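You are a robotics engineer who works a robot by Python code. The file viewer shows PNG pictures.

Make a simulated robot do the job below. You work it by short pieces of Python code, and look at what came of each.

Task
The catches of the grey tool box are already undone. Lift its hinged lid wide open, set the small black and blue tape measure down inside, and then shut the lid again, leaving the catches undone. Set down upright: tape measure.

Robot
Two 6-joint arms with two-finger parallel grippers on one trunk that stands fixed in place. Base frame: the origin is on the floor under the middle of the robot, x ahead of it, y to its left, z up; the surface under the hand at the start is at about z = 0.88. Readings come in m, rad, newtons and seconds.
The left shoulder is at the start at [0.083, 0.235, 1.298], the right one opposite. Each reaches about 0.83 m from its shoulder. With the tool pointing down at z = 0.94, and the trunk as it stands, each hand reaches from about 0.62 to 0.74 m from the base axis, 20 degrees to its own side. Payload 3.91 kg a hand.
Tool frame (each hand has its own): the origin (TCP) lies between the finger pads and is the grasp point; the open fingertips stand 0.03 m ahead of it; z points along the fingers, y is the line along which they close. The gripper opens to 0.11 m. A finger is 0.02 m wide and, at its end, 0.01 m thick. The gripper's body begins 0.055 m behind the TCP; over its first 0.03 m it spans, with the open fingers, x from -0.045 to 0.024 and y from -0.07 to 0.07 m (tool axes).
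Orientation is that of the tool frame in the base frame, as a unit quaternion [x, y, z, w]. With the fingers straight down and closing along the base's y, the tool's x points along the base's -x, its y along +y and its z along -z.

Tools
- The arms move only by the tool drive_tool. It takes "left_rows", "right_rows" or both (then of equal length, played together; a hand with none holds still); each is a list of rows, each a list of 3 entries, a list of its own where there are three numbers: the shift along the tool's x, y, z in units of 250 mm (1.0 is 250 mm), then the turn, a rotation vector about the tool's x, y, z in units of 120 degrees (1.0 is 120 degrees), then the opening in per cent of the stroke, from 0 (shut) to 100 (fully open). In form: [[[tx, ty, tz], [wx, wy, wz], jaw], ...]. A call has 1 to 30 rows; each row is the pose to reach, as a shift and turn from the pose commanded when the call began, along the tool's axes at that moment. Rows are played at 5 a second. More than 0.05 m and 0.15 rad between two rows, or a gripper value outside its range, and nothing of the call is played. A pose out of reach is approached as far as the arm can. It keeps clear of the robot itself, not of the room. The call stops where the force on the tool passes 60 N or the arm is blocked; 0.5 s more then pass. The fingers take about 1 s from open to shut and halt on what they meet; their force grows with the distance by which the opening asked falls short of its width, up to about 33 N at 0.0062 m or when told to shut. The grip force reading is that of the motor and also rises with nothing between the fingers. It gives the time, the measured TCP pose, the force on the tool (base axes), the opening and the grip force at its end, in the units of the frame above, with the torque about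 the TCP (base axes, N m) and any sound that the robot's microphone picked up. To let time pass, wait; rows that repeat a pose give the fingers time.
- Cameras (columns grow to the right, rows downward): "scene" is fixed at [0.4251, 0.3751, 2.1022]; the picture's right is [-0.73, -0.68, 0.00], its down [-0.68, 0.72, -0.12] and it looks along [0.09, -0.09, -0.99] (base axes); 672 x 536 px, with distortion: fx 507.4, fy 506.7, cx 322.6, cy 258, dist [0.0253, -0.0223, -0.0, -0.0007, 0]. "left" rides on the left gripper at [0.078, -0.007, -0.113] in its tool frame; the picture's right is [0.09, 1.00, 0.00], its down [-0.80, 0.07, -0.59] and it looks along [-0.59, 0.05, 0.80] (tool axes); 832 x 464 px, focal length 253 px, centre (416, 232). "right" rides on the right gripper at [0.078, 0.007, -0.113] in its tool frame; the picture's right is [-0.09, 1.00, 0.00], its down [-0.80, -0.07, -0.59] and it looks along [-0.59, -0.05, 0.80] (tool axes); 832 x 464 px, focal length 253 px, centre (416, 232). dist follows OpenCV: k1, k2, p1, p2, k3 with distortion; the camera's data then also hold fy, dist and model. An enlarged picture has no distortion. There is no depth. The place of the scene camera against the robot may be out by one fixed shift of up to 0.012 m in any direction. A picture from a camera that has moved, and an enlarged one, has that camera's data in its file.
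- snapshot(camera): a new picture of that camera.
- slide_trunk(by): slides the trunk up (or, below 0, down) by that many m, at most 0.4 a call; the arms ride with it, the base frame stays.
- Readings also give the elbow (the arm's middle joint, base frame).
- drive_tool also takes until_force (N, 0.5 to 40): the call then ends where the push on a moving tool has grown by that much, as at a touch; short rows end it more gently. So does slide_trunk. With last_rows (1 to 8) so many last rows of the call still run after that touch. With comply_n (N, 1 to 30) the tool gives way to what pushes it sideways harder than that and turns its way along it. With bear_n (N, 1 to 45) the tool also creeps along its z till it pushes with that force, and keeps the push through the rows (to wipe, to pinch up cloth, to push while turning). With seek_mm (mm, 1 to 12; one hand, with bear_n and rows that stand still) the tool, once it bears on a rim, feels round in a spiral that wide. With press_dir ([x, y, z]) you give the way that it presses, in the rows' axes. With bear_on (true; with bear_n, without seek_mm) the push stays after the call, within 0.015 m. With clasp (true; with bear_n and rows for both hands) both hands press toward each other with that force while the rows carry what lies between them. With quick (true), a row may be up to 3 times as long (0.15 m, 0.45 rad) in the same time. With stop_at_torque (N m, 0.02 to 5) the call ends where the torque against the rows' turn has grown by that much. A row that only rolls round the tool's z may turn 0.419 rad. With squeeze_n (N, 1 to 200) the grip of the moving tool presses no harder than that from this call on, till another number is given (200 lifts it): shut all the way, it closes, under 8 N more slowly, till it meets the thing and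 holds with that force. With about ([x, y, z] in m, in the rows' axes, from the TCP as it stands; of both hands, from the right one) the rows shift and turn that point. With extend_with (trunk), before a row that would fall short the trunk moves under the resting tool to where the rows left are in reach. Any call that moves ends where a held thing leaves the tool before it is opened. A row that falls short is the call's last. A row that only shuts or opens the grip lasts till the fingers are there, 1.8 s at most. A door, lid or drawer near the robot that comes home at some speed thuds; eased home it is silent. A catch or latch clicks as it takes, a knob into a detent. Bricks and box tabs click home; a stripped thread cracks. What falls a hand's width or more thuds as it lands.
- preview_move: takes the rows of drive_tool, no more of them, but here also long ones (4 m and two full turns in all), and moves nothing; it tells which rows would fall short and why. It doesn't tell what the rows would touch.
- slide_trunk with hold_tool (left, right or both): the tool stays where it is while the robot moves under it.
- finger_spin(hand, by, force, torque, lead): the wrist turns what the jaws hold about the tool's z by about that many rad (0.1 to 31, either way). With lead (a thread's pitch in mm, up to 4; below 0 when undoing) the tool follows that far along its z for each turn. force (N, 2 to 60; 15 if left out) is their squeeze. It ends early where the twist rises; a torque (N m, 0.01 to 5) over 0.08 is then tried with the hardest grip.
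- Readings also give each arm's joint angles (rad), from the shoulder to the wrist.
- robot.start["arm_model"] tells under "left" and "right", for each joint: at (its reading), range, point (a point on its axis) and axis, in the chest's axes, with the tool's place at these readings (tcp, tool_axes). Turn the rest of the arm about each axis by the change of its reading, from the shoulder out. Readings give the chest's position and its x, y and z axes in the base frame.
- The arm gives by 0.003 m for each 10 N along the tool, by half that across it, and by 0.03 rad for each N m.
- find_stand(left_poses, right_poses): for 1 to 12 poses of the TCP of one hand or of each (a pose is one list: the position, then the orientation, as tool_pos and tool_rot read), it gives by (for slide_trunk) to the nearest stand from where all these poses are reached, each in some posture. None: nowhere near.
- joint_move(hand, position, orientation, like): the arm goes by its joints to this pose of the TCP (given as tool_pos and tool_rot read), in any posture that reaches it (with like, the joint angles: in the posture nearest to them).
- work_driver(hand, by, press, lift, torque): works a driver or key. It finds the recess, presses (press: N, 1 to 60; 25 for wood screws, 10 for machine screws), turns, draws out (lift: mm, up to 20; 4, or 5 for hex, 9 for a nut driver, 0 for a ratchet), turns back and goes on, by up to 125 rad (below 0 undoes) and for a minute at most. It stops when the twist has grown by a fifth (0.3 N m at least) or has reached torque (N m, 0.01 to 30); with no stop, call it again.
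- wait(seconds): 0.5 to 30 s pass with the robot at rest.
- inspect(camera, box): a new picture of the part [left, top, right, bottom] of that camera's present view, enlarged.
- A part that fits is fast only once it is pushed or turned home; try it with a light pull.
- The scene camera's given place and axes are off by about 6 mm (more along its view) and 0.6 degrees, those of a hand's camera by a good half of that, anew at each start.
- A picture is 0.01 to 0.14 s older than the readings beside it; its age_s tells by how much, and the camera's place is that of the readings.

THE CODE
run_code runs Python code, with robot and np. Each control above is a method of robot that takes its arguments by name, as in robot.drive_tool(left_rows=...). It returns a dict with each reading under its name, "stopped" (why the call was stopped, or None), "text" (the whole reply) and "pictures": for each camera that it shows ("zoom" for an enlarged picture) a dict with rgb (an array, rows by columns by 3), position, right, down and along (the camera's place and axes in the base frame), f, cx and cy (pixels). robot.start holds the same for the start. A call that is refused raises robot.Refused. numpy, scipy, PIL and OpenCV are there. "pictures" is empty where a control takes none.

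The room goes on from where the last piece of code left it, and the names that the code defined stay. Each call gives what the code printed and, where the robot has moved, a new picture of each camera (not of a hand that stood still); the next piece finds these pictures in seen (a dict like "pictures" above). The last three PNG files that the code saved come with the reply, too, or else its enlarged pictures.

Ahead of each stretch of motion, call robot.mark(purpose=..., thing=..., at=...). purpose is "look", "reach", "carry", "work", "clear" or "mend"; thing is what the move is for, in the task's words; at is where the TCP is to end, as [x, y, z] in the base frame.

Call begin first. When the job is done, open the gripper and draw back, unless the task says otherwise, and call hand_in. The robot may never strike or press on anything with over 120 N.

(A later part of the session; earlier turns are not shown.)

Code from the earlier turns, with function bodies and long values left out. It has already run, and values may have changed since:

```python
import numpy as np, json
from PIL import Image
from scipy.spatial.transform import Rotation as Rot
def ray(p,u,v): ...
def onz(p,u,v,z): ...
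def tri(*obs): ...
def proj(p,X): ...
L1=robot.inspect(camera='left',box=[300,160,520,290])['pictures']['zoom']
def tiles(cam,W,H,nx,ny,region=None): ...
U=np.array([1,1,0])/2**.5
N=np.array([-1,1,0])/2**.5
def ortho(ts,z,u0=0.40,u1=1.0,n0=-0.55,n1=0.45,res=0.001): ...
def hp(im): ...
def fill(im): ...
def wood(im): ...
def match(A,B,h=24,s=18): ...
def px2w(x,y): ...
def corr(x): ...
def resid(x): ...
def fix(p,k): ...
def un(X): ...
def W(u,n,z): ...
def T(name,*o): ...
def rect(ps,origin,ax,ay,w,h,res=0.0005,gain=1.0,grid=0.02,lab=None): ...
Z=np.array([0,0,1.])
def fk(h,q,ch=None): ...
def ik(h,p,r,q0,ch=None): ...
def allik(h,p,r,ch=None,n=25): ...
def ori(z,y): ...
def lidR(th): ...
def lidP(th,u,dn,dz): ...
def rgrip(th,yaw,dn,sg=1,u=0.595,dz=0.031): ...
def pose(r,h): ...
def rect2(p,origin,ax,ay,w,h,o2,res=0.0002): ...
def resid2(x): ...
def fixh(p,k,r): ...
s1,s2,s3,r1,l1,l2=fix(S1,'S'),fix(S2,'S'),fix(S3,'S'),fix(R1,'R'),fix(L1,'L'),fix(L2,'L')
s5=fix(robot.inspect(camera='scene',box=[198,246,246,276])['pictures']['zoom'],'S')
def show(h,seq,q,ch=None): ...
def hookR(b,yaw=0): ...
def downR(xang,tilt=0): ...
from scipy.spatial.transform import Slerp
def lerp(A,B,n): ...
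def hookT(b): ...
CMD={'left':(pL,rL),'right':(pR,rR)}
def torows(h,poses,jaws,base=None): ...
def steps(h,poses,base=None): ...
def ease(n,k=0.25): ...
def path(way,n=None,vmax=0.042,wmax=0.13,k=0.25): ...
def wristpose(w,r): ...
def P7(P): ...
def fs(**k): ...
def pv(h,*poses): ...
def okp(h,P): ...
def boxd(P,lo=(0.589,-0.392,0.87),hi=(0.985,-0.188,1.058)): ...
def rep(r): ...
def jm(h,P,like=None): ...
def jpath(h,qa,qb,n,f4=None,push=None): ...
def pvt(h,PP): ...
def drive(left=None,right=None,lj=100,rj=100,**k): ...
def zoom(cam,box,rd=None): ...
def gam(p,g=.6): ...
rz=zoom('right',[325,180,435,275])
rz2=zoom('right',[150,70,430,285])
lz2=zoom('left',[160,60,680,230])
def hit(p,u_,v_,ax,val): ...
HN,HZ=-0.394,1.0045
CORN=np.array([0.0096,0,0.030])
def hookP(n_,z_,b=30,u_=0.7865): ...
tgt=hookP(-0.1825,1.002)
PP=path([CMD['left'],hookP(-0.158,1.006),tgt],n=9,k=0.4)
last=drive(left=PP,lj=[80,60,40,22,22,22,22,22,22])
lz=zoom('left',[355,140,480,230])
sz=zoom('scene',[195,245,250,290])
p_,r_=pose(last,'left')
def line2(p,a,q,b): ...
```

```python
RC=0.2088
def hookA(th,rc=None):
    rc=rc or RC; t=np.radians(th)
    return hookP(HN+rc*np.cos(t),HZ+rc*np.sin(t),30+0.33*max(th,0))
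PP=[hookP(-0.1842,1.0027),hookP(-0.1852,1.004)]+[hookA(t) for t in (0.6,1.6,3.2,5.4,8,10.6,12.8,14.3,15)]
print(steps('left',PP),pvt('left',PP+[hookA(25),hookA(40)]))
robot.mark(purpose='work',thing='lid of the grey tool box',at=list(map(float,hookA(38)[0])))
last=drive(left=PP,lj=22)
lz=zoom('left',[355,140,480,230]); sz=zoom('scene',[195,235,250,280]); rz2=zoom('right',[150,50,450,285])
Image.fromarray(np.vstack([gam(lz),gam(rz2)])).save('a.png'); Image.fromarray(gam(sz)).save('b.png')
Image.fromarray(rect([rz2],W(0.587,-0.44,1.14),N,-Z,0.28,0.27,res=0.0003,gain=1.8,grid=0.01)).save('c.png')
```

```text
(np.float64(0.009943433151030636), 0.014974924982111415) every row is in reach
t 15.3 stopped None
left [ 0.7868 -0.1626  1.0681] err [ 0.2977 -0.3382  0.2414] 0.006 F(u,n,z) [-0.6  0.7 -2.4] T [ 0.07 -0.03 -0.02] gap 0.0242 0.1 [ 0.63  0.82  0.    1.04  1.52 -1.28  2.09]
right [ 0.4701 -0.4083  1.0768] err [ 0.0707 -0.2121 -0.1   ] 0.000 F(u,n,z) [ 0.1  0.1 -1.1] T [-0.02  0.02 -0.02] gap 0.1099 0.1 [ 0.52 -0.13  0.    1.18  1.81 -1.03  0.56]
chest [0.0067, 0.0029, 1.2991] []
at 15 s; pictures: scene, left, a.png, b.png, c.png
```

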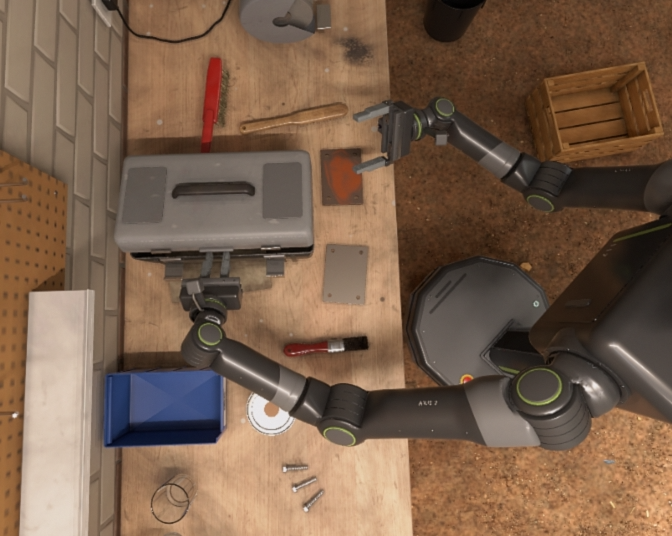

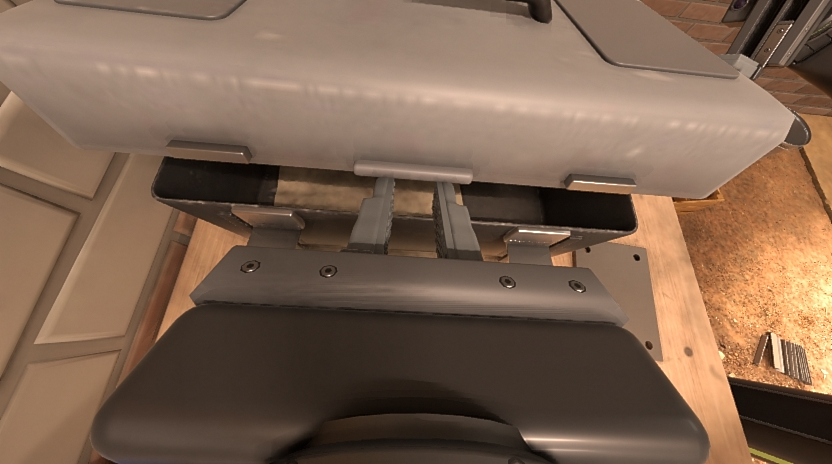

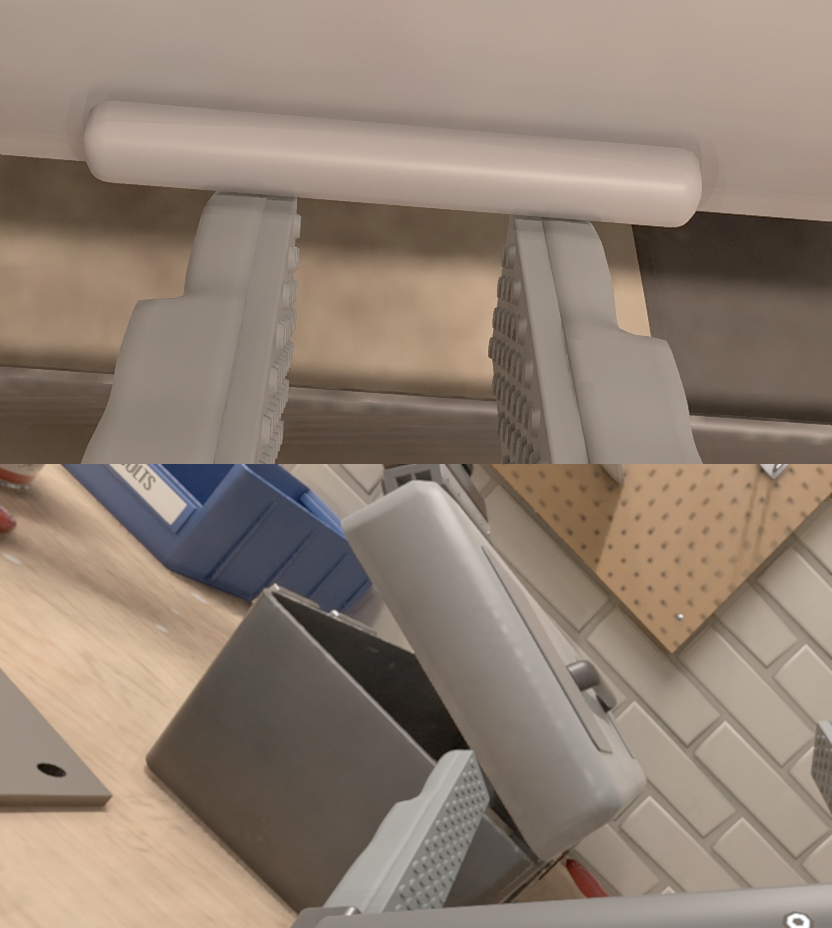

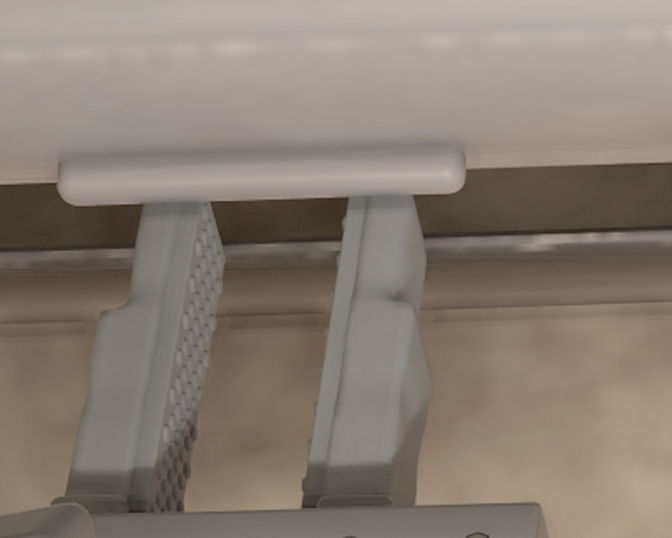

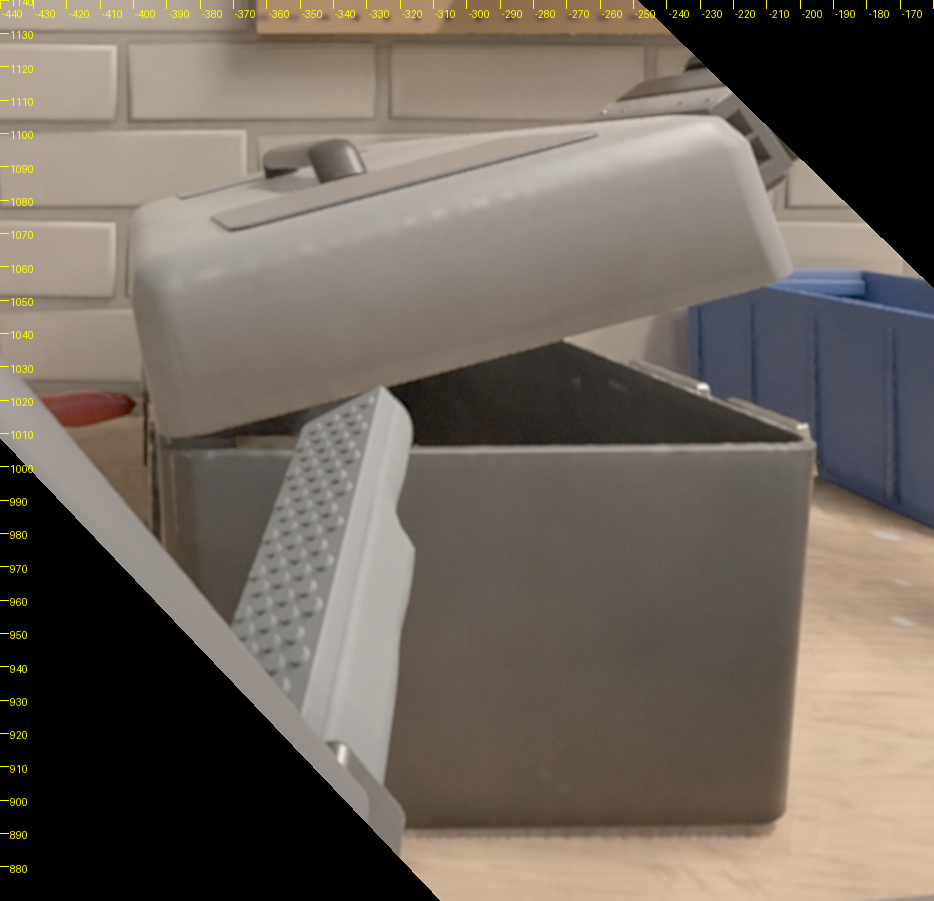

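```python
def lidco(X,th): 
    d=lidR(th).inv().apply(W(*X)-W(X[0],HN,HZ)); return un(d)[1:]
p_,r_=pose(last,'left'); Cn=un(p_+r_.apply(CORN)); print('corner',Cn,lidco(Cn,15))
for nm,X in (('far',un(tri((lz,84,138),(sz,57,186))[0])),('near',un(tri((lz,702,186),(sz,467,169))[0])),('outer',line2(lz,(400,205),sz,(270,199))),('rim',line2(lz,(40,157),sz,(25,183))),('rim',line2(lz,(760,216),sz,(520,166)))):
    print(nm,X,lidco(X,15))
print('step',un(tri((lz,137,301),(sz,100,313))[0]),un(p_+r_.apply([0.0096,0,0.0015])))
Image.fromarray(gam(zoom('left',[140,140,660,270]),.5)).save('a.png')
```

```text
corner [ 0.7866 -0.1927  1.0589] [0.2085 0.0004]
far [ 0.8202 -0.1911  1.0712] [0.2133 0.012 ]
near [ 0.7519 -0.1929  1.0671] [0.2104 0.0084]
outer [ 0.7862 -0.1882  1.0674] [0.2151 0.0075]
rim [ 0.8263 -0.1929  1.0637] [0.2096 0.0051]
rim [ 0.7443 -0.1931  1.0626] [0.2091 0.0041]
step [ 0.8107 -0.1677  1.0817] [ 0.7868 -0.1693  1.0751]
at 15 s; pictures: a.png
```

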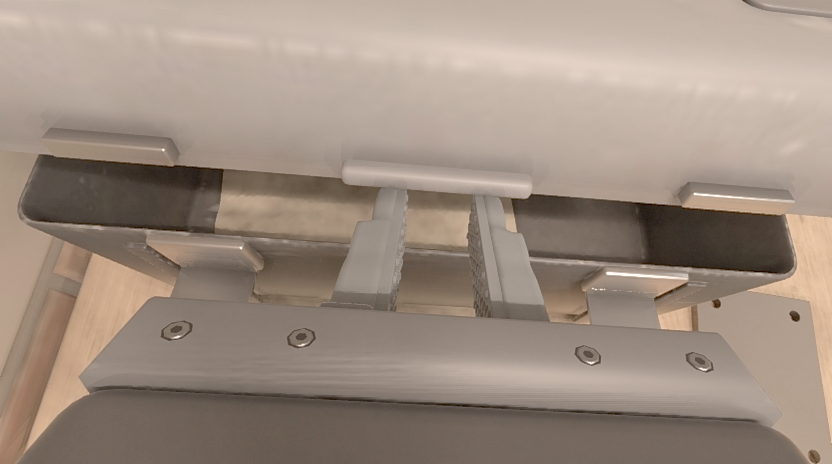

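```python
def RG(th,u=0.590,dn=0.10,yaw=29,dz=0.0285): return rgrip(th,yaw,dn,u=u,dz=dz)
n=12
ths=15+23*ease(n,0.3)
PL=[hookA(t,0.2088-0.001*min(1,(t-15)/6)) for t in ths]
pre=RG(38,u=0.543,dn=0.072,yaw=31)
PR=path([CMD['right'],pre],n=n,k=0.3)
print(steps('left',PL),steps('right',PR))
print(pvt('right',PR+[RG(38,u=0.565,dn=0.086)]+[RG(t) for t in (38,45,55,65,75,85,95,105,110,115,120)]))
t=robot.preview_move(left_rows=torows('left',PL,22),right_rows=torows('right',PR,100))['text']; print(t)
if 'every row' in t:
    last=drive(left=PL,right=PR,lj=22,rj=100)
    lz=zoom('left',[355,140,480,230]); rz2=zoom('right',[100,0,620,290])
    Image.fromarray(np.vstack([gam(lz),gam(rz2)])).save('a.png')
    Image.fromarray(rect([rz2],W(0.587,-0.46,1.20),N,-Z,0.29,0.27,res=0.0003,gain=1.8,grid=0.01)).save('c.png')
```

```text
(np.float64(0.010370887454223572), 0.01568729489522803) (np.float64(0.010720412288250042), 0.004201333826502292)
right hand would fall short: row 24 (row 24: joint 4 at its end (1 is at the shoulder); short by 0.006 m and 0.052 rad; another posture of the arm reaches the last pose; with extend_with the robot looks for a place from which the rows are in reach)
every row is in reach
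t 18.1 stopped None
left [ 0.7869 -0.2004  1.1445] err [ 0.3684  1.2625 -1.1443] 0.003 F(u,n,z) [-0.5  3.  -0.1] T [ 0.08 -0.02  0.01] gap 0.0237 0.0 [ 0.84  0.79  0.    1.06  1.29 -1.46  2.31]
right [ 0.5448 -0.355   1.0729] err [ 1.7551 -0.158   1.6141] 0.011 F(u,n,z) [ 0.1 -0.6  0.3] T [ 0.01 -0.01 -0.02] gap 0.1099 0.1 [ 0.65 -0.25  0.    0.92  1.82 -0.96  0.34]
chest [0.0064, 0.0035, 1.2991] []
at 18 s; pictures: scene, right, left, a.png, c.png
```

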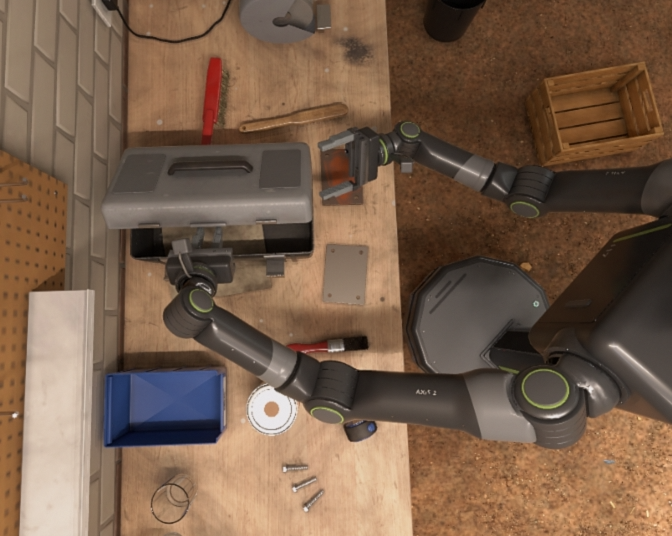

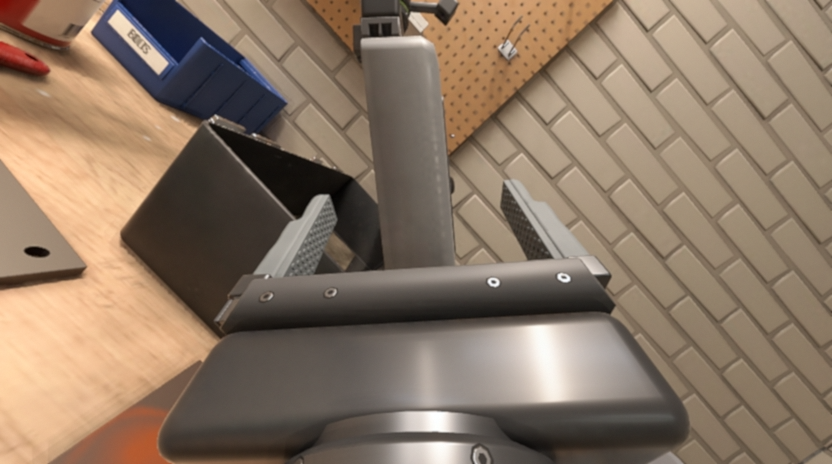

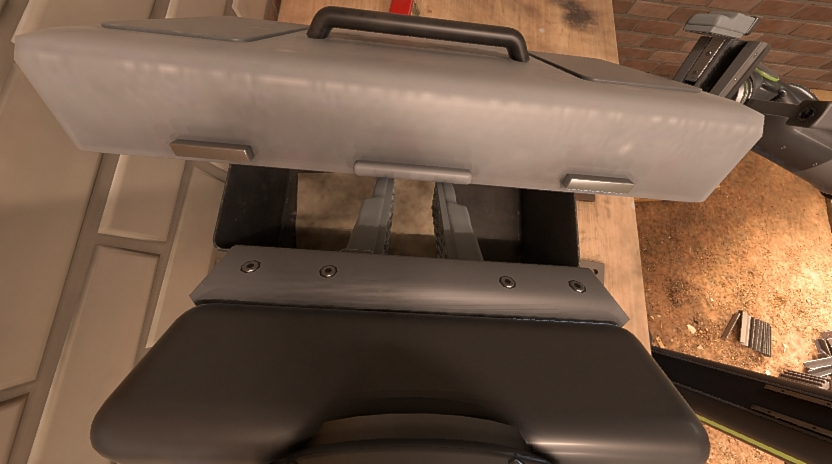

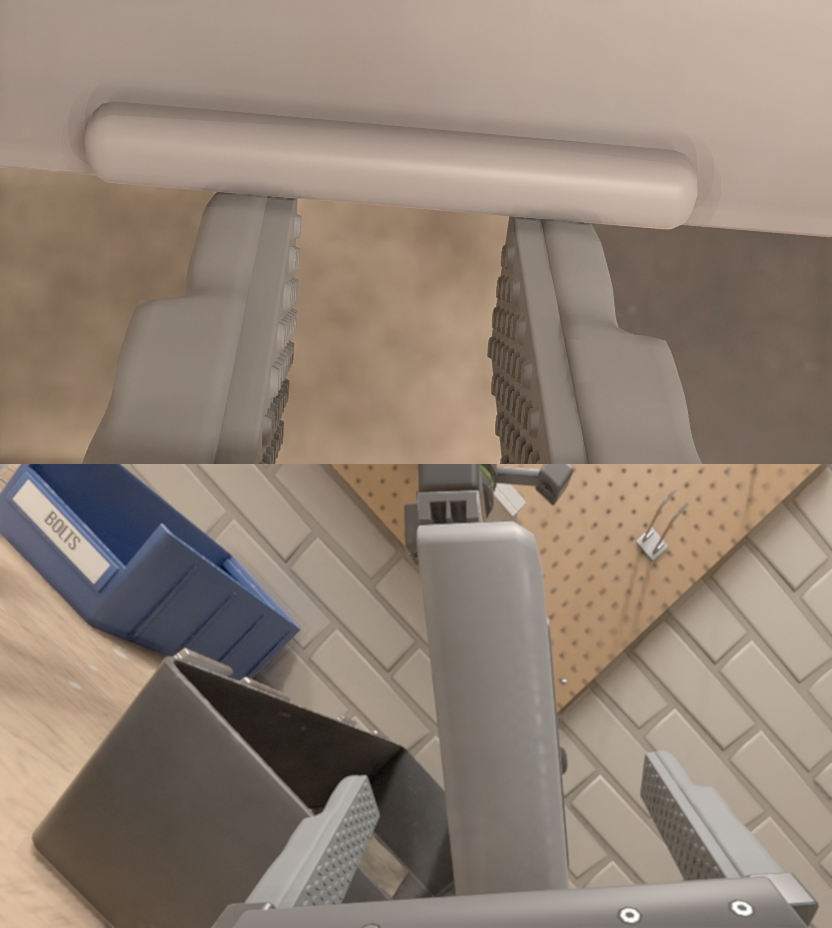

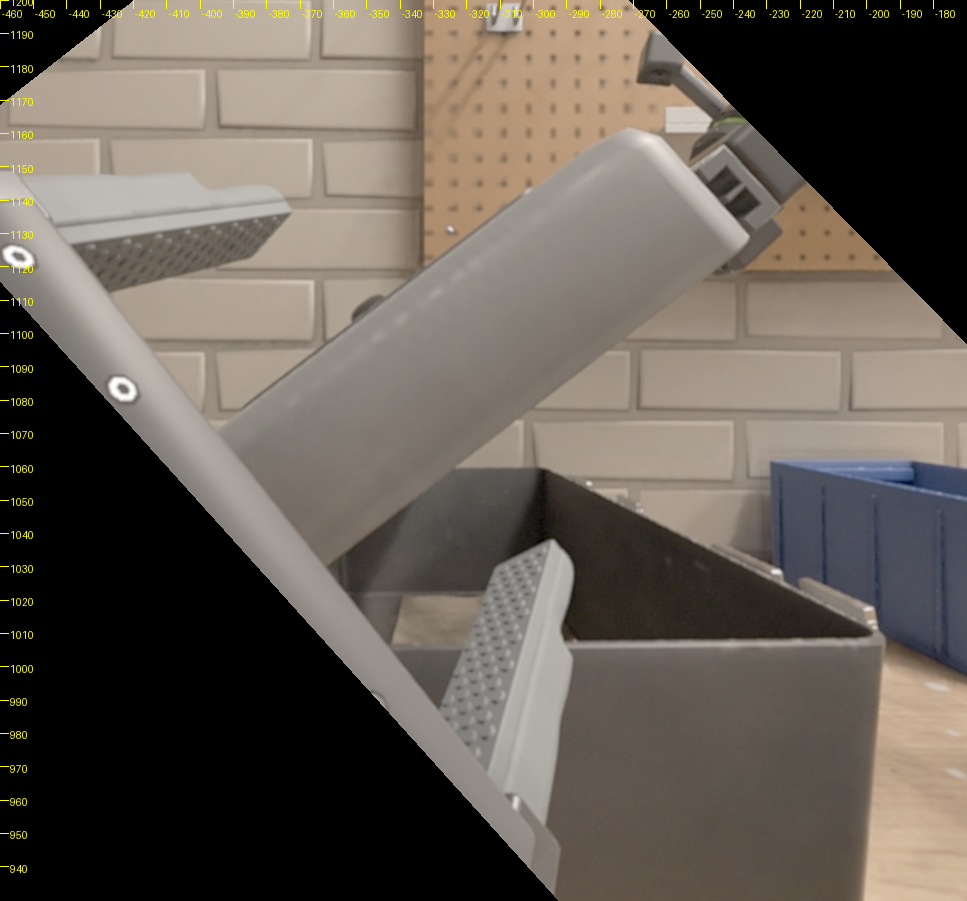

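```python
TH0=37.7
def RG(th,u=0.590,dn=0.10,yaw=29,dz=0.028): return rgrip(th,yaw,dn,u=u,dz=dz)
CMD['right']=pose(last,'right')
PR=path([CMD['right'],RG(TH0,u=0.567,dn=0.086,yaw=30),RG(TH0)],n=7,k=0.35)
print(pvt('right',PR))
robot.mark(purpose='reach',thing='lid of the grey tool box',at=list(map(float,PR[-1][0])))
last=drive(right=PR+[PR[-1]],rj=[100,95,88,82,78,74,70,0],squeeze_n=8)
```

```text
every row is in reach
t 22.6 stopped None
left [ 0.7869 -0.2006  1.1447] err [ 0.4391  1.0504 -0.9443] 0.005 F(u,n,z) [-2.1  3.   0.2] T [-0.03 -0.01  0.04] gap 0.0237 0.0 [ 0.84  0.79  0.    1.07  1.29 -1.47  2.31]
right [ 0.5896 -0.3315  1.0872] err [-0.4144  0.5087 -0.607 ] 0.009 F(u,n,z) [ 2.3  0.6 -0.1] T [-0.04 -0.02 -0.03] gap 0.0553 6.4 [ 0.78 -0.3   0.    0.76  1.87 -0.88  0.24]
chest [0.0054, 0.0054, 1.2985] []
at 23 s; pictures: scene, right
```

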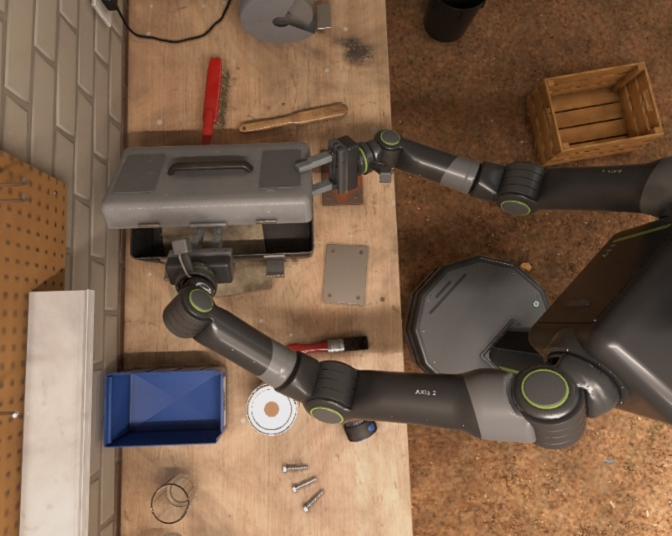

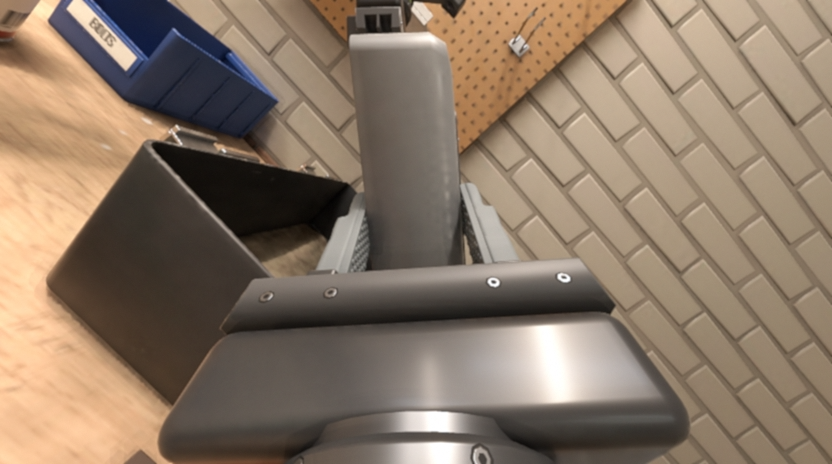

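```python
TA=np.cos(np.radians(21))*U+np.sin(np.radians(21))*N; TB=np.cross(Z,TA)
TC=W(0.497,0.2025,0.914)
GR=downR(246,20); print('tool z',un(GR.apply([0,0,1])),'y',un(GR.apply([0,1,0])),un(TB))
GP=(TC+0.006*TA+0.018*Z,GR)
def rolled(P,deg): return Rot.from_rotvec(TA*np.radians(deg))*P
print('wrist shift for +10',-0.19*(rolled(GR,10).apply([0,0,1])-GR.apply([0,0,1])))
preG=(GP[0]+0.085*Z+0.028*TA-0.035*TB,rolled(GR,14))
mid1=(GP[0]+0.05*Z+0.017*TA-0.014*TB,rolled(GR,9))
c0=CMD['left']
sl=Slerp([0,1],Rot.concatenate([c0[1],preG[1]]))
wayL=[c0,(c0[0]+W(-0.003,0.035,0.0),sl(0.04)),(W(0.72,-0.04,1.13),sl(0.35)),(W(0.60,0.10,1.08),sl(0.75)),preG]
PL=path(wayL); print(len(PL),steps('left',PL))
q=np.array(last['left_joint angles'])
for P in PL[1::2]+[preG,mid1,GP]:
    q,e=ik('left',*P,q); pts=fk('left',q)[2]; print('%.3f'%e,q.round(2),un(P[0]).round(3),'el',un(pts[3]).round(2))
print(pvt('left',PL+[mid1,GP]))
```

```text
tool z [-0.3193 -0.1226 -0.9397] y [-0.3584  0.9336  0.    ] [-0.3584  0.9336  0.    ]
wrist shift for +10 [ 0.0283 -0.0126 -0.0027]
16 (np.float64(0.040923778498604874), 0.1266837317779441)
0.000 [ 0.83  0.82  0.    1.04  1.32 -1.49  2.26] [ 0.785 -0.181  1.146] el [0.56 0.1  1.17]
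0.000 [ 0.75  0.93  0.    1.1   1.45 -1.61  2.15] [ 0.77  -0.122  1.143] el [0.56 0.14 1.18]
0.000 [ 0.61  1.05  0.    1.23  1.59 -1.76  2.01] [ 0.729 -0.054  1.133] el [0.54 0.2  1.18]
0.000 [ 0.41  1.19  0.    1.4   1.73 -1.82  1.88] [0.681 0.011 1.117] el [0.52 0.26 1.19]
0.000 [ 0.14  1.35  0.    1.6   1.85 -1.76  1.72] [0.627 0.068 1.095] el [0.5  0.32 1.23]
0.000 [-0.18  1.54  0.    1.75  1.9  -1.6   1.5 ] [0.58  0.127 1.064] el [0.47 0.36 1.29]
0.000 [-0.4   1.62  0.    1.84  1.85 -1.47  1.35] [0.55  0.169 1.029] el [0.46 0.37 1.31]
0.000 [-0.46  1.62  0.    1.86  1.8  -1.45  1.31] [0.541 0.182 1.017] el [0.46 0.37 1.32]
0.000 [-0.46  1.62  0.    1.86  1.8  -1.45  1.31] [0.541 0.182 1.017] el [0.46 0.37 1.32]
0.000 [-0.66  1.67  0.    1.88  1.83 -1.17  1.21] [0.523 0.198 0.982] el [0.45 0.38 1.34]
0.000 [-0.72  1.5   0.    1.88  1.73 -1.03  1.11] [0.503 0.205 0.932] el [0.42 0.4  1.29]
every row is in reach
at 23 s; pictures: scene
```

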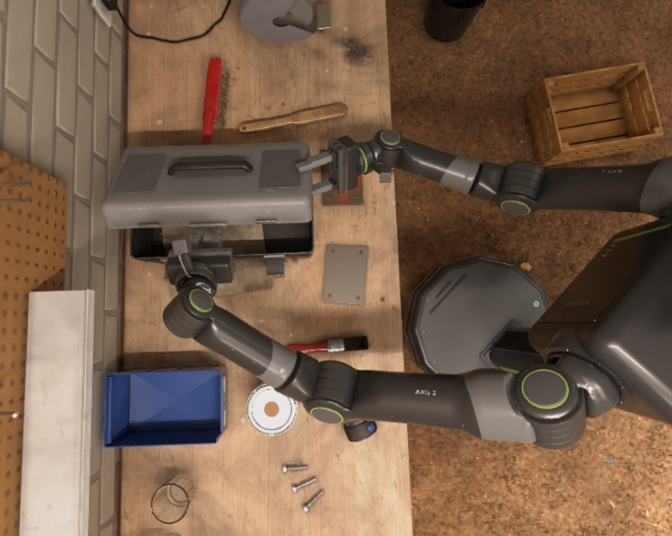

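```python
preG=(GP[0]+0.085*Z+0.028*TA-0.035*TB,rolled(GR,20))
sl=Slerp([0,1],Rot.concatenate([c0[1],preG[1]]))
wayL=[c0,(c0[0]+W(-0.003,0.035,-0.003),sl(0.04)),(W(0.72,-0.04,1.13),sl(0.35)),(W(0.60,0.095,1.085),sl(0.75)),preG]
n=20
PL=path(wayL,n=n,k=0.3)
PR=[RG(t) for t in TH0+(90-TH0)*ease(n,0.3)]
jl=np.interp(np.arange(n),[0,4,14],[22,22,100])
print(steps('left',PL),steps('right',PR))
t=robot.preview_move(left_rows=torows('left',PL,jl),right_rows=torows('right',PR,0))['text']; print(t)
if 'every row' in t:
    robot.mark(purpose='work',thing='lid of the grey tool box',at=list(map(float,PR[-1][0])))
    last=drive(left=PL,right=PR,lj=jl,rj=0)
```

```text
(np.float64(0.035201173321843617), 0.10896724085984091) (np.float64(0.006734353232292426), 0.06486076732304903)
every row is in reach
t 27.1 stopped None
left [0.5414 0.1812 1.0178] err [ 0.0763 -0.8484  0.8   ] 0.006 F(u,n,z) [-0.4 -0.2 -0.8] T [-0.01 -0.    0.  ] gap 0.1099 0.1 [-0.32  1.48  0.    1.86  1.69 -1.7   1.41]
right [ 0.5876 -0.4237  1.104 ] err [-2.3943 -1.6984 -0.5   ] 0.010 F(u,n,z) [ 1.3 -3.3  3.8] T [ 0.02 -0.04 -0.24] gap 0.0553 6.1 [ 0.85 -0.26  0.    0.59  2.55 -0.78  0.57]
chest [0.0045, 0.0033, 1.2992] []
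at 27 s; pictures: scene, right, left
```

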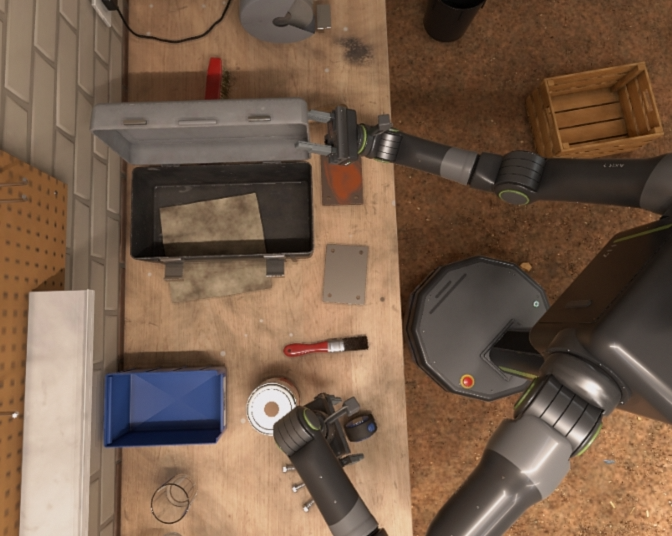

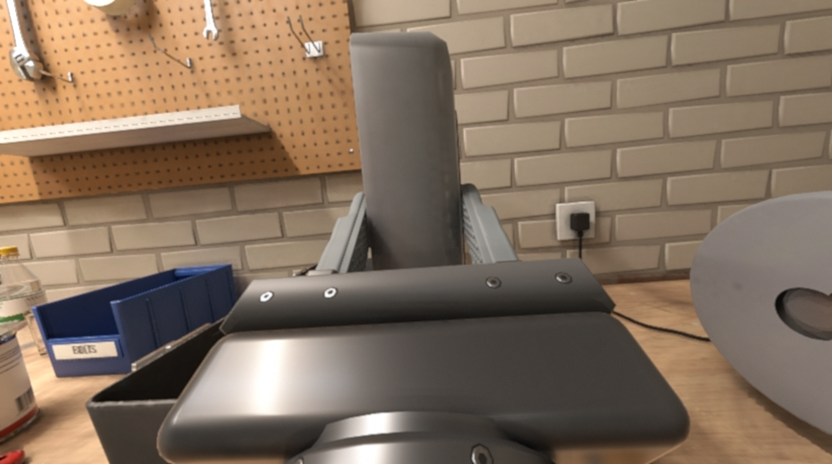

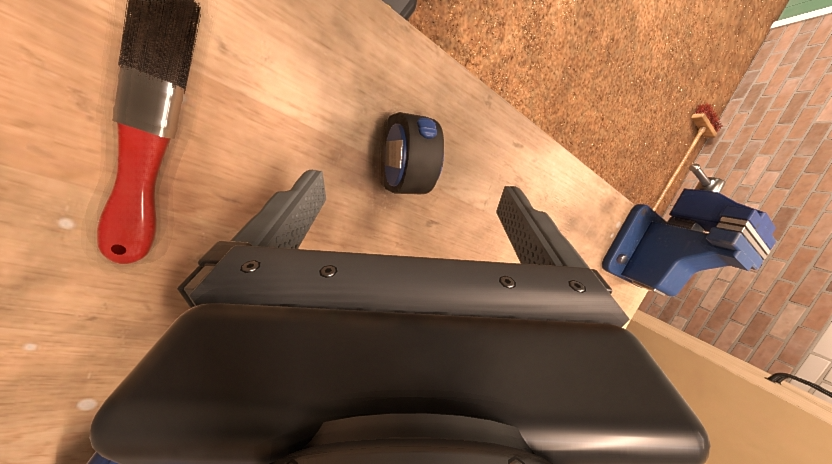

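```python
ths=np.linspace(90,106,11)[1:]
PR=[RG(t,dn=0.1003) for t in ths]
robot.mark(purpose='work',thing='lid of the grey tool box',at=list(map(float,PR[-1][0])))
last=drive(right=PR,rj=0,until_force=4)
p_,r_=pose(last,'right'); THn=90+np.degrees((r_*RG(90)[1].inv()).as_rotvec()@U); print('lid angle',THn)
lz=zoom('left',[365,100,465,205]); sz=zoom('scene',[335,405,385,450]); sb=zoom('scene',[85,70,345,290])
Image.fromarray(np.hstack([rect([p],TC+0.05*TA-0.04*TB+0.008*Z,-TA,TB,0.1,0.08,res=0.0002,gain=1.6,grid=10) for p in (sz,lz)])).save('a.png')
Image.fromarray(gam(lz)).save('b.png'); Image.fromarray(gam(sb,.7)).save('c.png')
```

```text
t 29.4 stopped None
left [0.5409 0.1826 1.0169] err [-0.3479  0.5658 -0.1   ] 0.004 F(u,n,z) [-0.1  0.3 -0.6] T [-0.02 -0.01  0.01] gap 0.1099 0.0 [-0.32  1.48  0.    1.86  1.69 -1.69  1.41]
right [ 0.5895 -0.4487  1.0944] err [-0.4851 -0.0975  1.2033] 0.008 F(u,n,z) [0.5 0.1 4.2] T [-0.18 -0.08 -0.31] gap 0.0553 6.3 [ 0.87 -0.26  0.    0.52  2.74 -0.74  0.66]
chest [0.004, 0.0038, 1.2991] []
lid angle 105.85919700920573
at 29 s; pictures: scene, right, a.png, b.png, c.png
```

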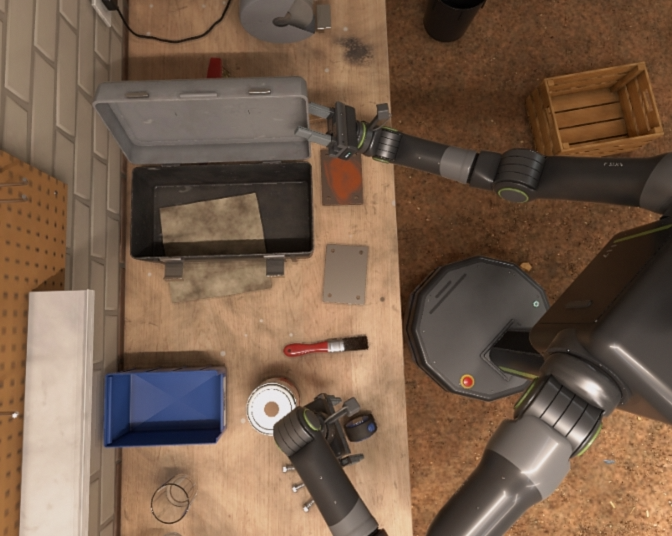

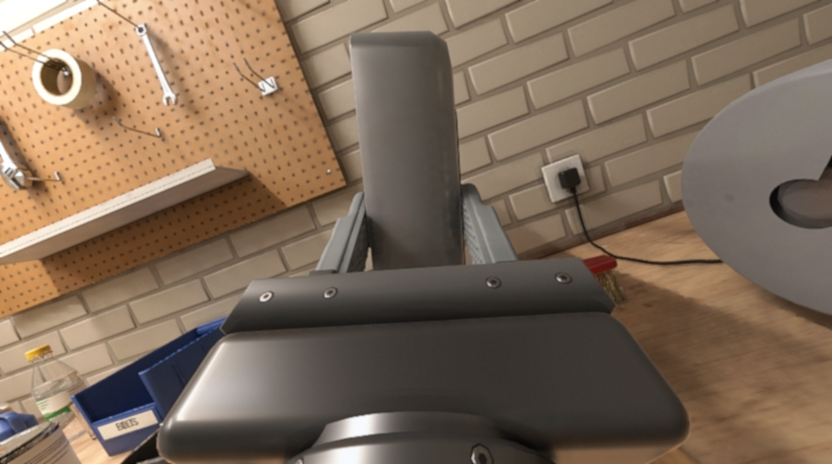

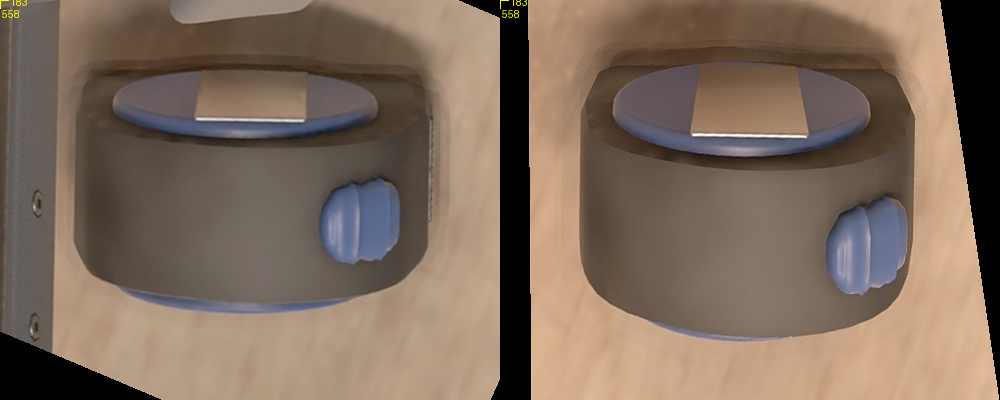

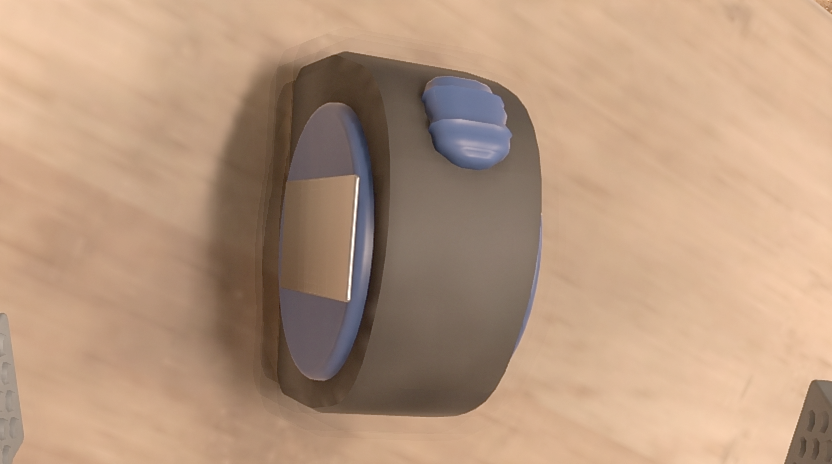

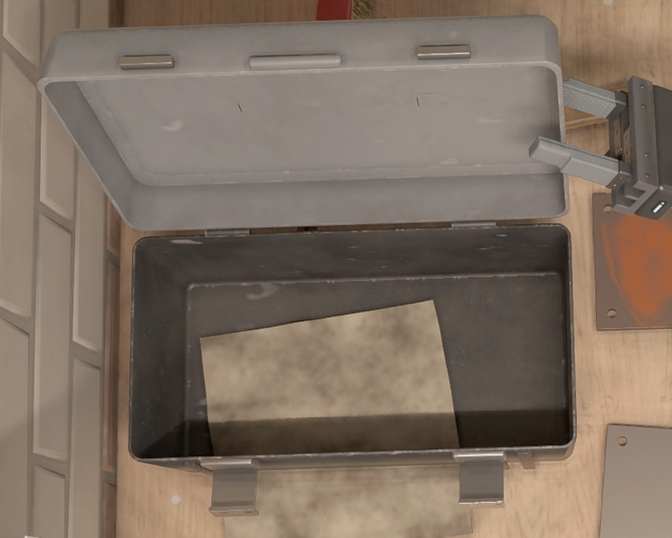

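```python
mid1=(GP[0]+0.05*Z+0.017*TA-0.015*TB,rolled(GR,13)); mid2=(GP[0]+0.02*Z+0.007*TA-0.004*TB,rolled(GR,5))
PL=path([CMD['left'],mid1,mid2,GP],n=9,k=0.35)
q=np.array(last['left_joint angles']); o=[]
for P in PL: q,e=ik('left',*P,q); o.append(round(q[1],2))
t=pvt('left',PL); print(o,steps('left',PL),t)
if 'every row' in t:
    robot.mark(purpose='reach',thing='tape measure',at=list(map(float,GP[0])))
    last=drive(left=PL+[GP],lj=[100,100,100,95,90,82,74,66,60,0],squeeze_n=22)
```

```text
[np.float64(1.47), np.float64(1.49), np.float64(1.53), np.float64(1.55), np.float64(1.57), np.float64(1.56), np.float64(1.54), np.float64(1.51), np.float64(1.5)] (np.float64(0.018088915009977218), 0.061284583775199554) every row is in reach
t 33.3 stopped None
left [0.5027 0.2047 0.932 ] err [0.0807 0.0572 0.    ] 0.002 F(u,n,z) [ 0.5 -0.4  0.2] T [ 0.    0.03 -0.01] gap 0.032 19.6 [-0.76  1.54  0.    1.9   1.74 -0.99  1.11]
right [ 0.5894 -0.4492  1.0942] err [-0.5558 -0.5925  1.0033] 0.005 F(u,n,z) [ 0.6 -1.   3.9] T [ 0.04  0.05 -0.21] gap 0.0553 6.6 [ 0.86 -0.26  0.    0.54  2.73 -0.73  0.67]
chest [0.0034, 0.0029, 1.2978] []
at 33 s; pictures: scene, left
```

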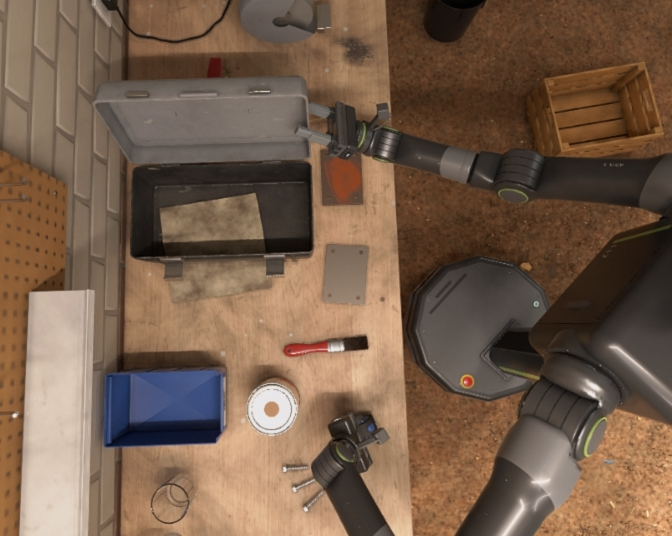

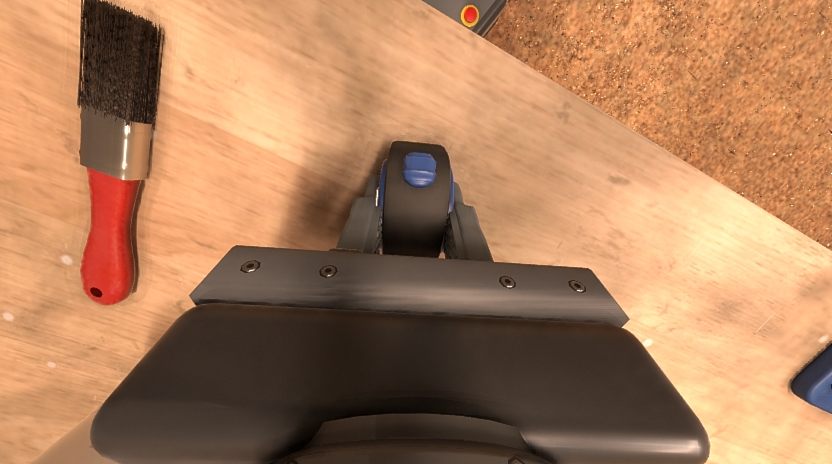

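```python
BR=downR(315,20)
def yawed(a,roll=0): return Rot.from_rotvec(Z*np.radians(a))*rolled(GR,roll)
way=[GP,(GP[0]+0.02*Z-0.008*TB,yawed(0,4)),(GP[0]+0.06*Z-0.05*TB+0.005*TA,yawed(5,10)),(W(0.565,0.03,1.06),yawed(25,6)),(W(0.655,-0.13,1.10),yawed(50,0)),(W(0.708,-0.262,1.09),yawed(66)),(W(0.718,-0.29,1.035),BR),(W(0.718,-0.292,0.953),BR)]
PL=path(way,k=0.18); print(len(PL),steps('left',PL))
q=np.array(last['left_joint angles'])
for P in PL:
    q,e=ik('left',*P,q); print('%.3f'%e,q.round(2),un(P[0]).round(3))
t=pvt('left',PL+[(W(0.718,-0.292,0.93),BR)]); print(t)
```

```text
21 (np.float64(0.04138123476326269), 0.10449562952351847)
0.000 [-0.72  1.52  0.    1.89  1.73 -1.04  1.12] [0.503 0.203 0.937]
0.000 [-0.7   1.57  0.    1.91  1.75 -1.09  1.18] [0.505 0.198 0.951]
0.000 [-0.6   1.58  0.    1.92  1.75 -1.21  1.29] [0.513 0.183 0.972]
0.000 [-0.42  1.5   0.    1.92  1.73 -1.42  1.45] [0.527 0.156 0.995]
0.000 [-0.26  1.44  0.    1.92  1.73 -1.54  1.62] [0.538 0.122 1.017]
0.000 [-0.12  1.38  0.    1.92  1.72 -1.61  1.78] [0.547 0.087 1.036]
0.000 [ 0.02  1.29  0.    1.92  1.68 -1.68  1.94] [0.558 0.05  1.053]
0.000 [ 0.17  1.18  0.    1.89  1.62 -1.77  2.09] [0.572 0.014 1.066]
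0.000 [ 0.3   1.08  0.    1.84  1.53 -1.85  2.2 ] [ 0.591 -0.021  1.078]
0.000 [ 0.42  0.98  0.    1.78  1.42 -1.9   2.28] [ 0.612 -0.055  1.089]
0.000 [ 0.53  0.88  0.    1.7   1.3  -1.94  2.33] [ 0.633 -0.09   1.096]
0.000 [ 0.62  0.79  0.    1.6   1.16 -1.96  2.37] [ 0.653 -0.126  1.1  ]
0.000 [ 0.71  0.69  0.    1.49  1.02 -1.96  2.39] [ 0.67  -0.164  1.099]
0.000 [ 0.8   0.6   0.    1.37  0.88 -1.93  2.4 ] [ 0.685 -0.202  1.098]
0.000 [ 0.89  0.53  0.    1.22  0.76 -1.87  2.41] [ 0.7   -0.24   1.094]
0.000 [ 0.95  0.46  0.    1.05  0.67 -1.77  2.42] [ 0.713 -0.275  1.078]
0.000 [ 0.95  0.42  0.    0.93  0.62 -1.66  2.39] [ 0.718 -0.289  1.041]
0.000 [ 0.92  0.39  0.    0.87  0.6  -1.57  2.35] [ 0.718 -0.291  1.002]
0.000 [ 0.91  0.38  0.    0.81  0.59 -1.5   2.32] [ 0.718 -0.292  0.975]
0.000 [ 0.9   0.37  0.    0.77  0.58 -1.46  2.3 ] [ 0.718 -0.292  0.958]
0.000 [ 0.9   0.37  0.    0.75  0.58 -1.44  2.29] [ 0.718 -0.292  0.953]
every row is in reach
at 33 s; pictures: scene
```

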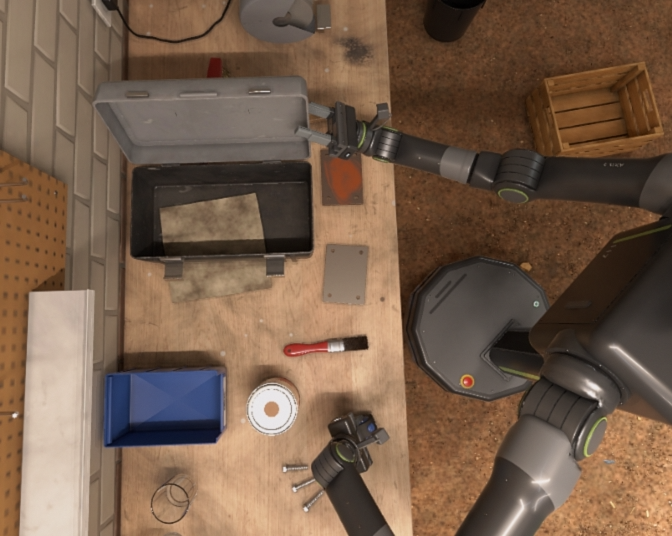

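```python
ty=lambda d: Rot.from_rotvec([0,np.radians(d),0])
way[3]=(way[3][0],way[3][1]*ty(3)); way[4]=(way[4][0],way[4][1]*ty(6)); way[5]=(way[5][0],way[5][1]*ty(3))
PL=path(way,n=24,k=0.2)
t=pvt('left',PL); print(t,steps('left',PL))
if 'every row' in t:
    robot.mark(purpose='carry',thing='tape measure',at=list(map(float,W(0.718,-0.292,0.936))))
    last=drive(left=PL,lj=0)
```

```text
every row is in reach (np.float64(0.03706444388422462), 0.09730123923850321)
t 38.5 stopped None
left [ 0.7176 -0.2928  0.9535] err [-0.3573 -0.8129  0.5   ] 0.002 F(u,n,z) [-0.5  0.1 -3.5] T [-0.01  0.04  0.  ] gap 0.0319 19.4 [ 0.87  0.37  0.    0.82  0.58 -1.47  2.31]
right [ 0.5894 -0.4493  1.0941] err [-0.5558 -0.7339  0.9033] 0.003 F(u,n,z) [-3.2 -0.2  3.9] T [ 0.04  0.14 -0.25] gap 0.0553 7.5 [ 0.85 -0.26  0.    0.56  2.72 -0.72  0.68]
chest [0.0063, 0.0013, 1.2966] []
at 39 s; pictures: scene, left
```

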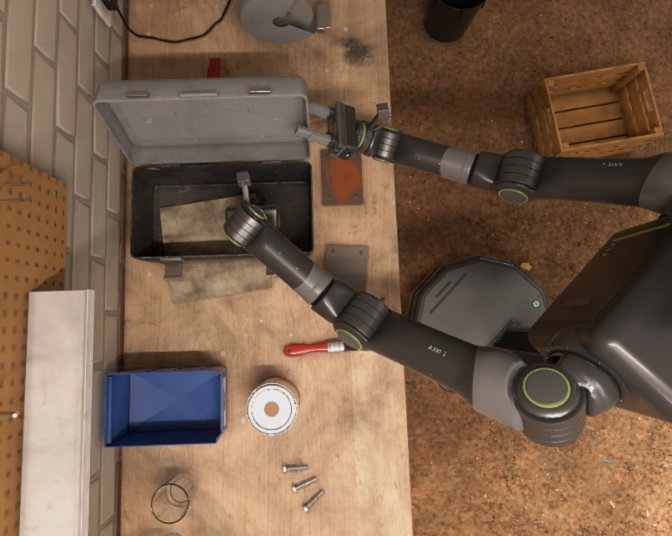

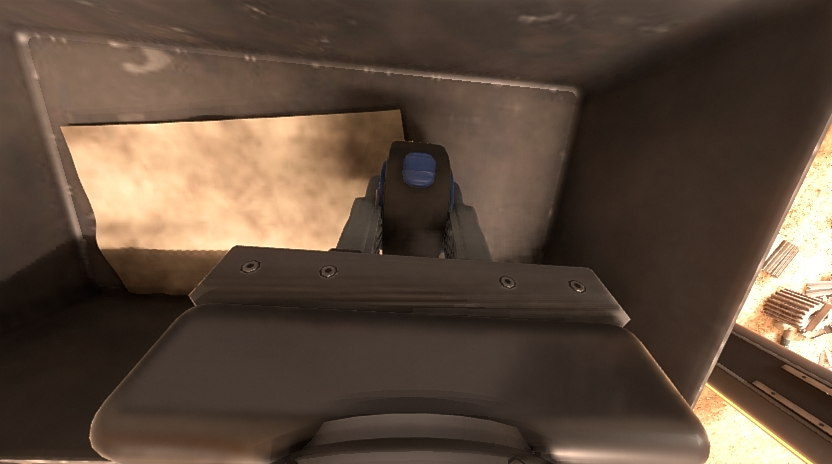

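```python
lc=fixh(seen['left'],'L',pose(last,'left')[1])
for z_ in (0.882,0.886):
    print(z_,hit(lc,400,110,2,z_),hit(lc,405,140,2,z_),hit(sb,433,299,2,z_),hit(sb,459,447,2,z_),'floor corner',hit(lc,579,91,2,z_))
T('rag corner',(lc,400,110),(sb,433,299));T('rag corner2',(lc,62,127),(sb,200,338)); T('floor corner',(lc,579,91),(sb,561,274))
p_,r_=pose(last,'left')
for nm,(u_,v_),zz in (('housing L',(92,440),-0.085),('housing R',(708,440),-0.085)):
    o,d=ray(lc,u_,v_); o=r_.inv().apply(o-p_); d=r_.inv().apply(d); print(nm,[(o+d*(x-o[0])/d[0]).round(3) for x in(0.02,0.03)])
```

```text
0.882 [ 0.729 -0.357  0.882] [ 0.724  -0.3368  0.882 ] [ 0.7288 -0.358   0.882 ] [ 0.7057 -0.2077  0.882 ] floor corner [ 0.6002 -0.3804  0.882 ]
0.886 [ 0.7288 -0.3564  0.886 ] [ 0.724  -0.3366  0.886 ] [ 0.7283 -0.357   0.886 ] [ 0.7053 -0.2072  0.886 ] floor corner [ 0.6026 -0.3793  0.886 ]
rag corner [0.7672 0.263  0.8865] [ 0.7285 -0.3565  0.8865] [0.0004 0.0004]
rag corner2 [0.909  0.4488 0.8879] [ 0.96   -0.3254  0.8879] [0.0007 0.0007]
floor corner [0.6929 0.1556 0.8817] [ 0.6    -0.3799  0.8817] [0.0005 0.0005]
housing L [array([ 0.02 , -0.051, -0.099]), array([ 0.03 , -0.042, -0.101])]
housing R [array([ 0.02 ,  0.056, -0.097]), array([ 0.03 ,  0.045, -0.099])]
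at 39 s; pictures: none, as the robot has not moved
```

```python
pts=[(0.714,0.9528),(0.706,0.952),(0.697,0.951),(0.689,0.9492),(0.6845,0.9465),(0.683,0.943)]+[(0.683,z) for z in (0.9405,0.9385,0.937,0.9355,0.934,0.9325,0.931)]
PL=[(W(u_,-0.292,z_),BR) for u_,z_ in pts]
print(pvt('left',PL))
robot.mark(purpose='carry',thing='tape measure',at=list(map(float,W(0.683,-0.292,0.936))))
last=drive(left=PL,lj=0,until_force=4)
print(last['text'][:300])
```

```text
every row is in reach
t 41.8 stopped stopped in row 12 (left hand): the force on the tool changed by as much as was asked; the commanded pose now lies on the row's line, as far along as the tool got
left [ 0.6833 -0.2922  0.9364] err [ 0.348  -0.1765  5.4   ] 0.002 F(u,n,z) [-0.1  0.3 -0.7] T [ 0.06 -0.06  0.  ] gap 0.0319 19.2 [ 0.77  0.32  0.    0.99  0.55 -1.52  2.38]
right [ 0.5895 -0.4492  1.0941] err [-0.4851 -0.6632  0.9033] 0.003 F(u,n,z) [-2.1  0.8  0.9] T [ 0.05  0.01 -0.09] gap 0.0553 6.8 [ 0.85 -0.26  0.    0.56  2.72 -0.72  0.67]
chest [0.0064, 0.0016, 1.2965] []
time_s: 41.8
left_tool_pos: [0.6898, 0.2766, 0.9364]
left_tool_rot: [0.91, -0.378, 0.16, 0.066]
left_ft_force: [-0.3, 0.1, -0.7]
left_wrist_torque: [0.09, 0.0, 0.0]
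left_finger_gap: 0.0319
left_gripper_force: 19.2
left_joint angles: [0.773, 0.323, 0.0, 0.993, 0.548, -1.517, 2.381]
left_elbow: [0.351
at 42 s; pictures: scene, left
```

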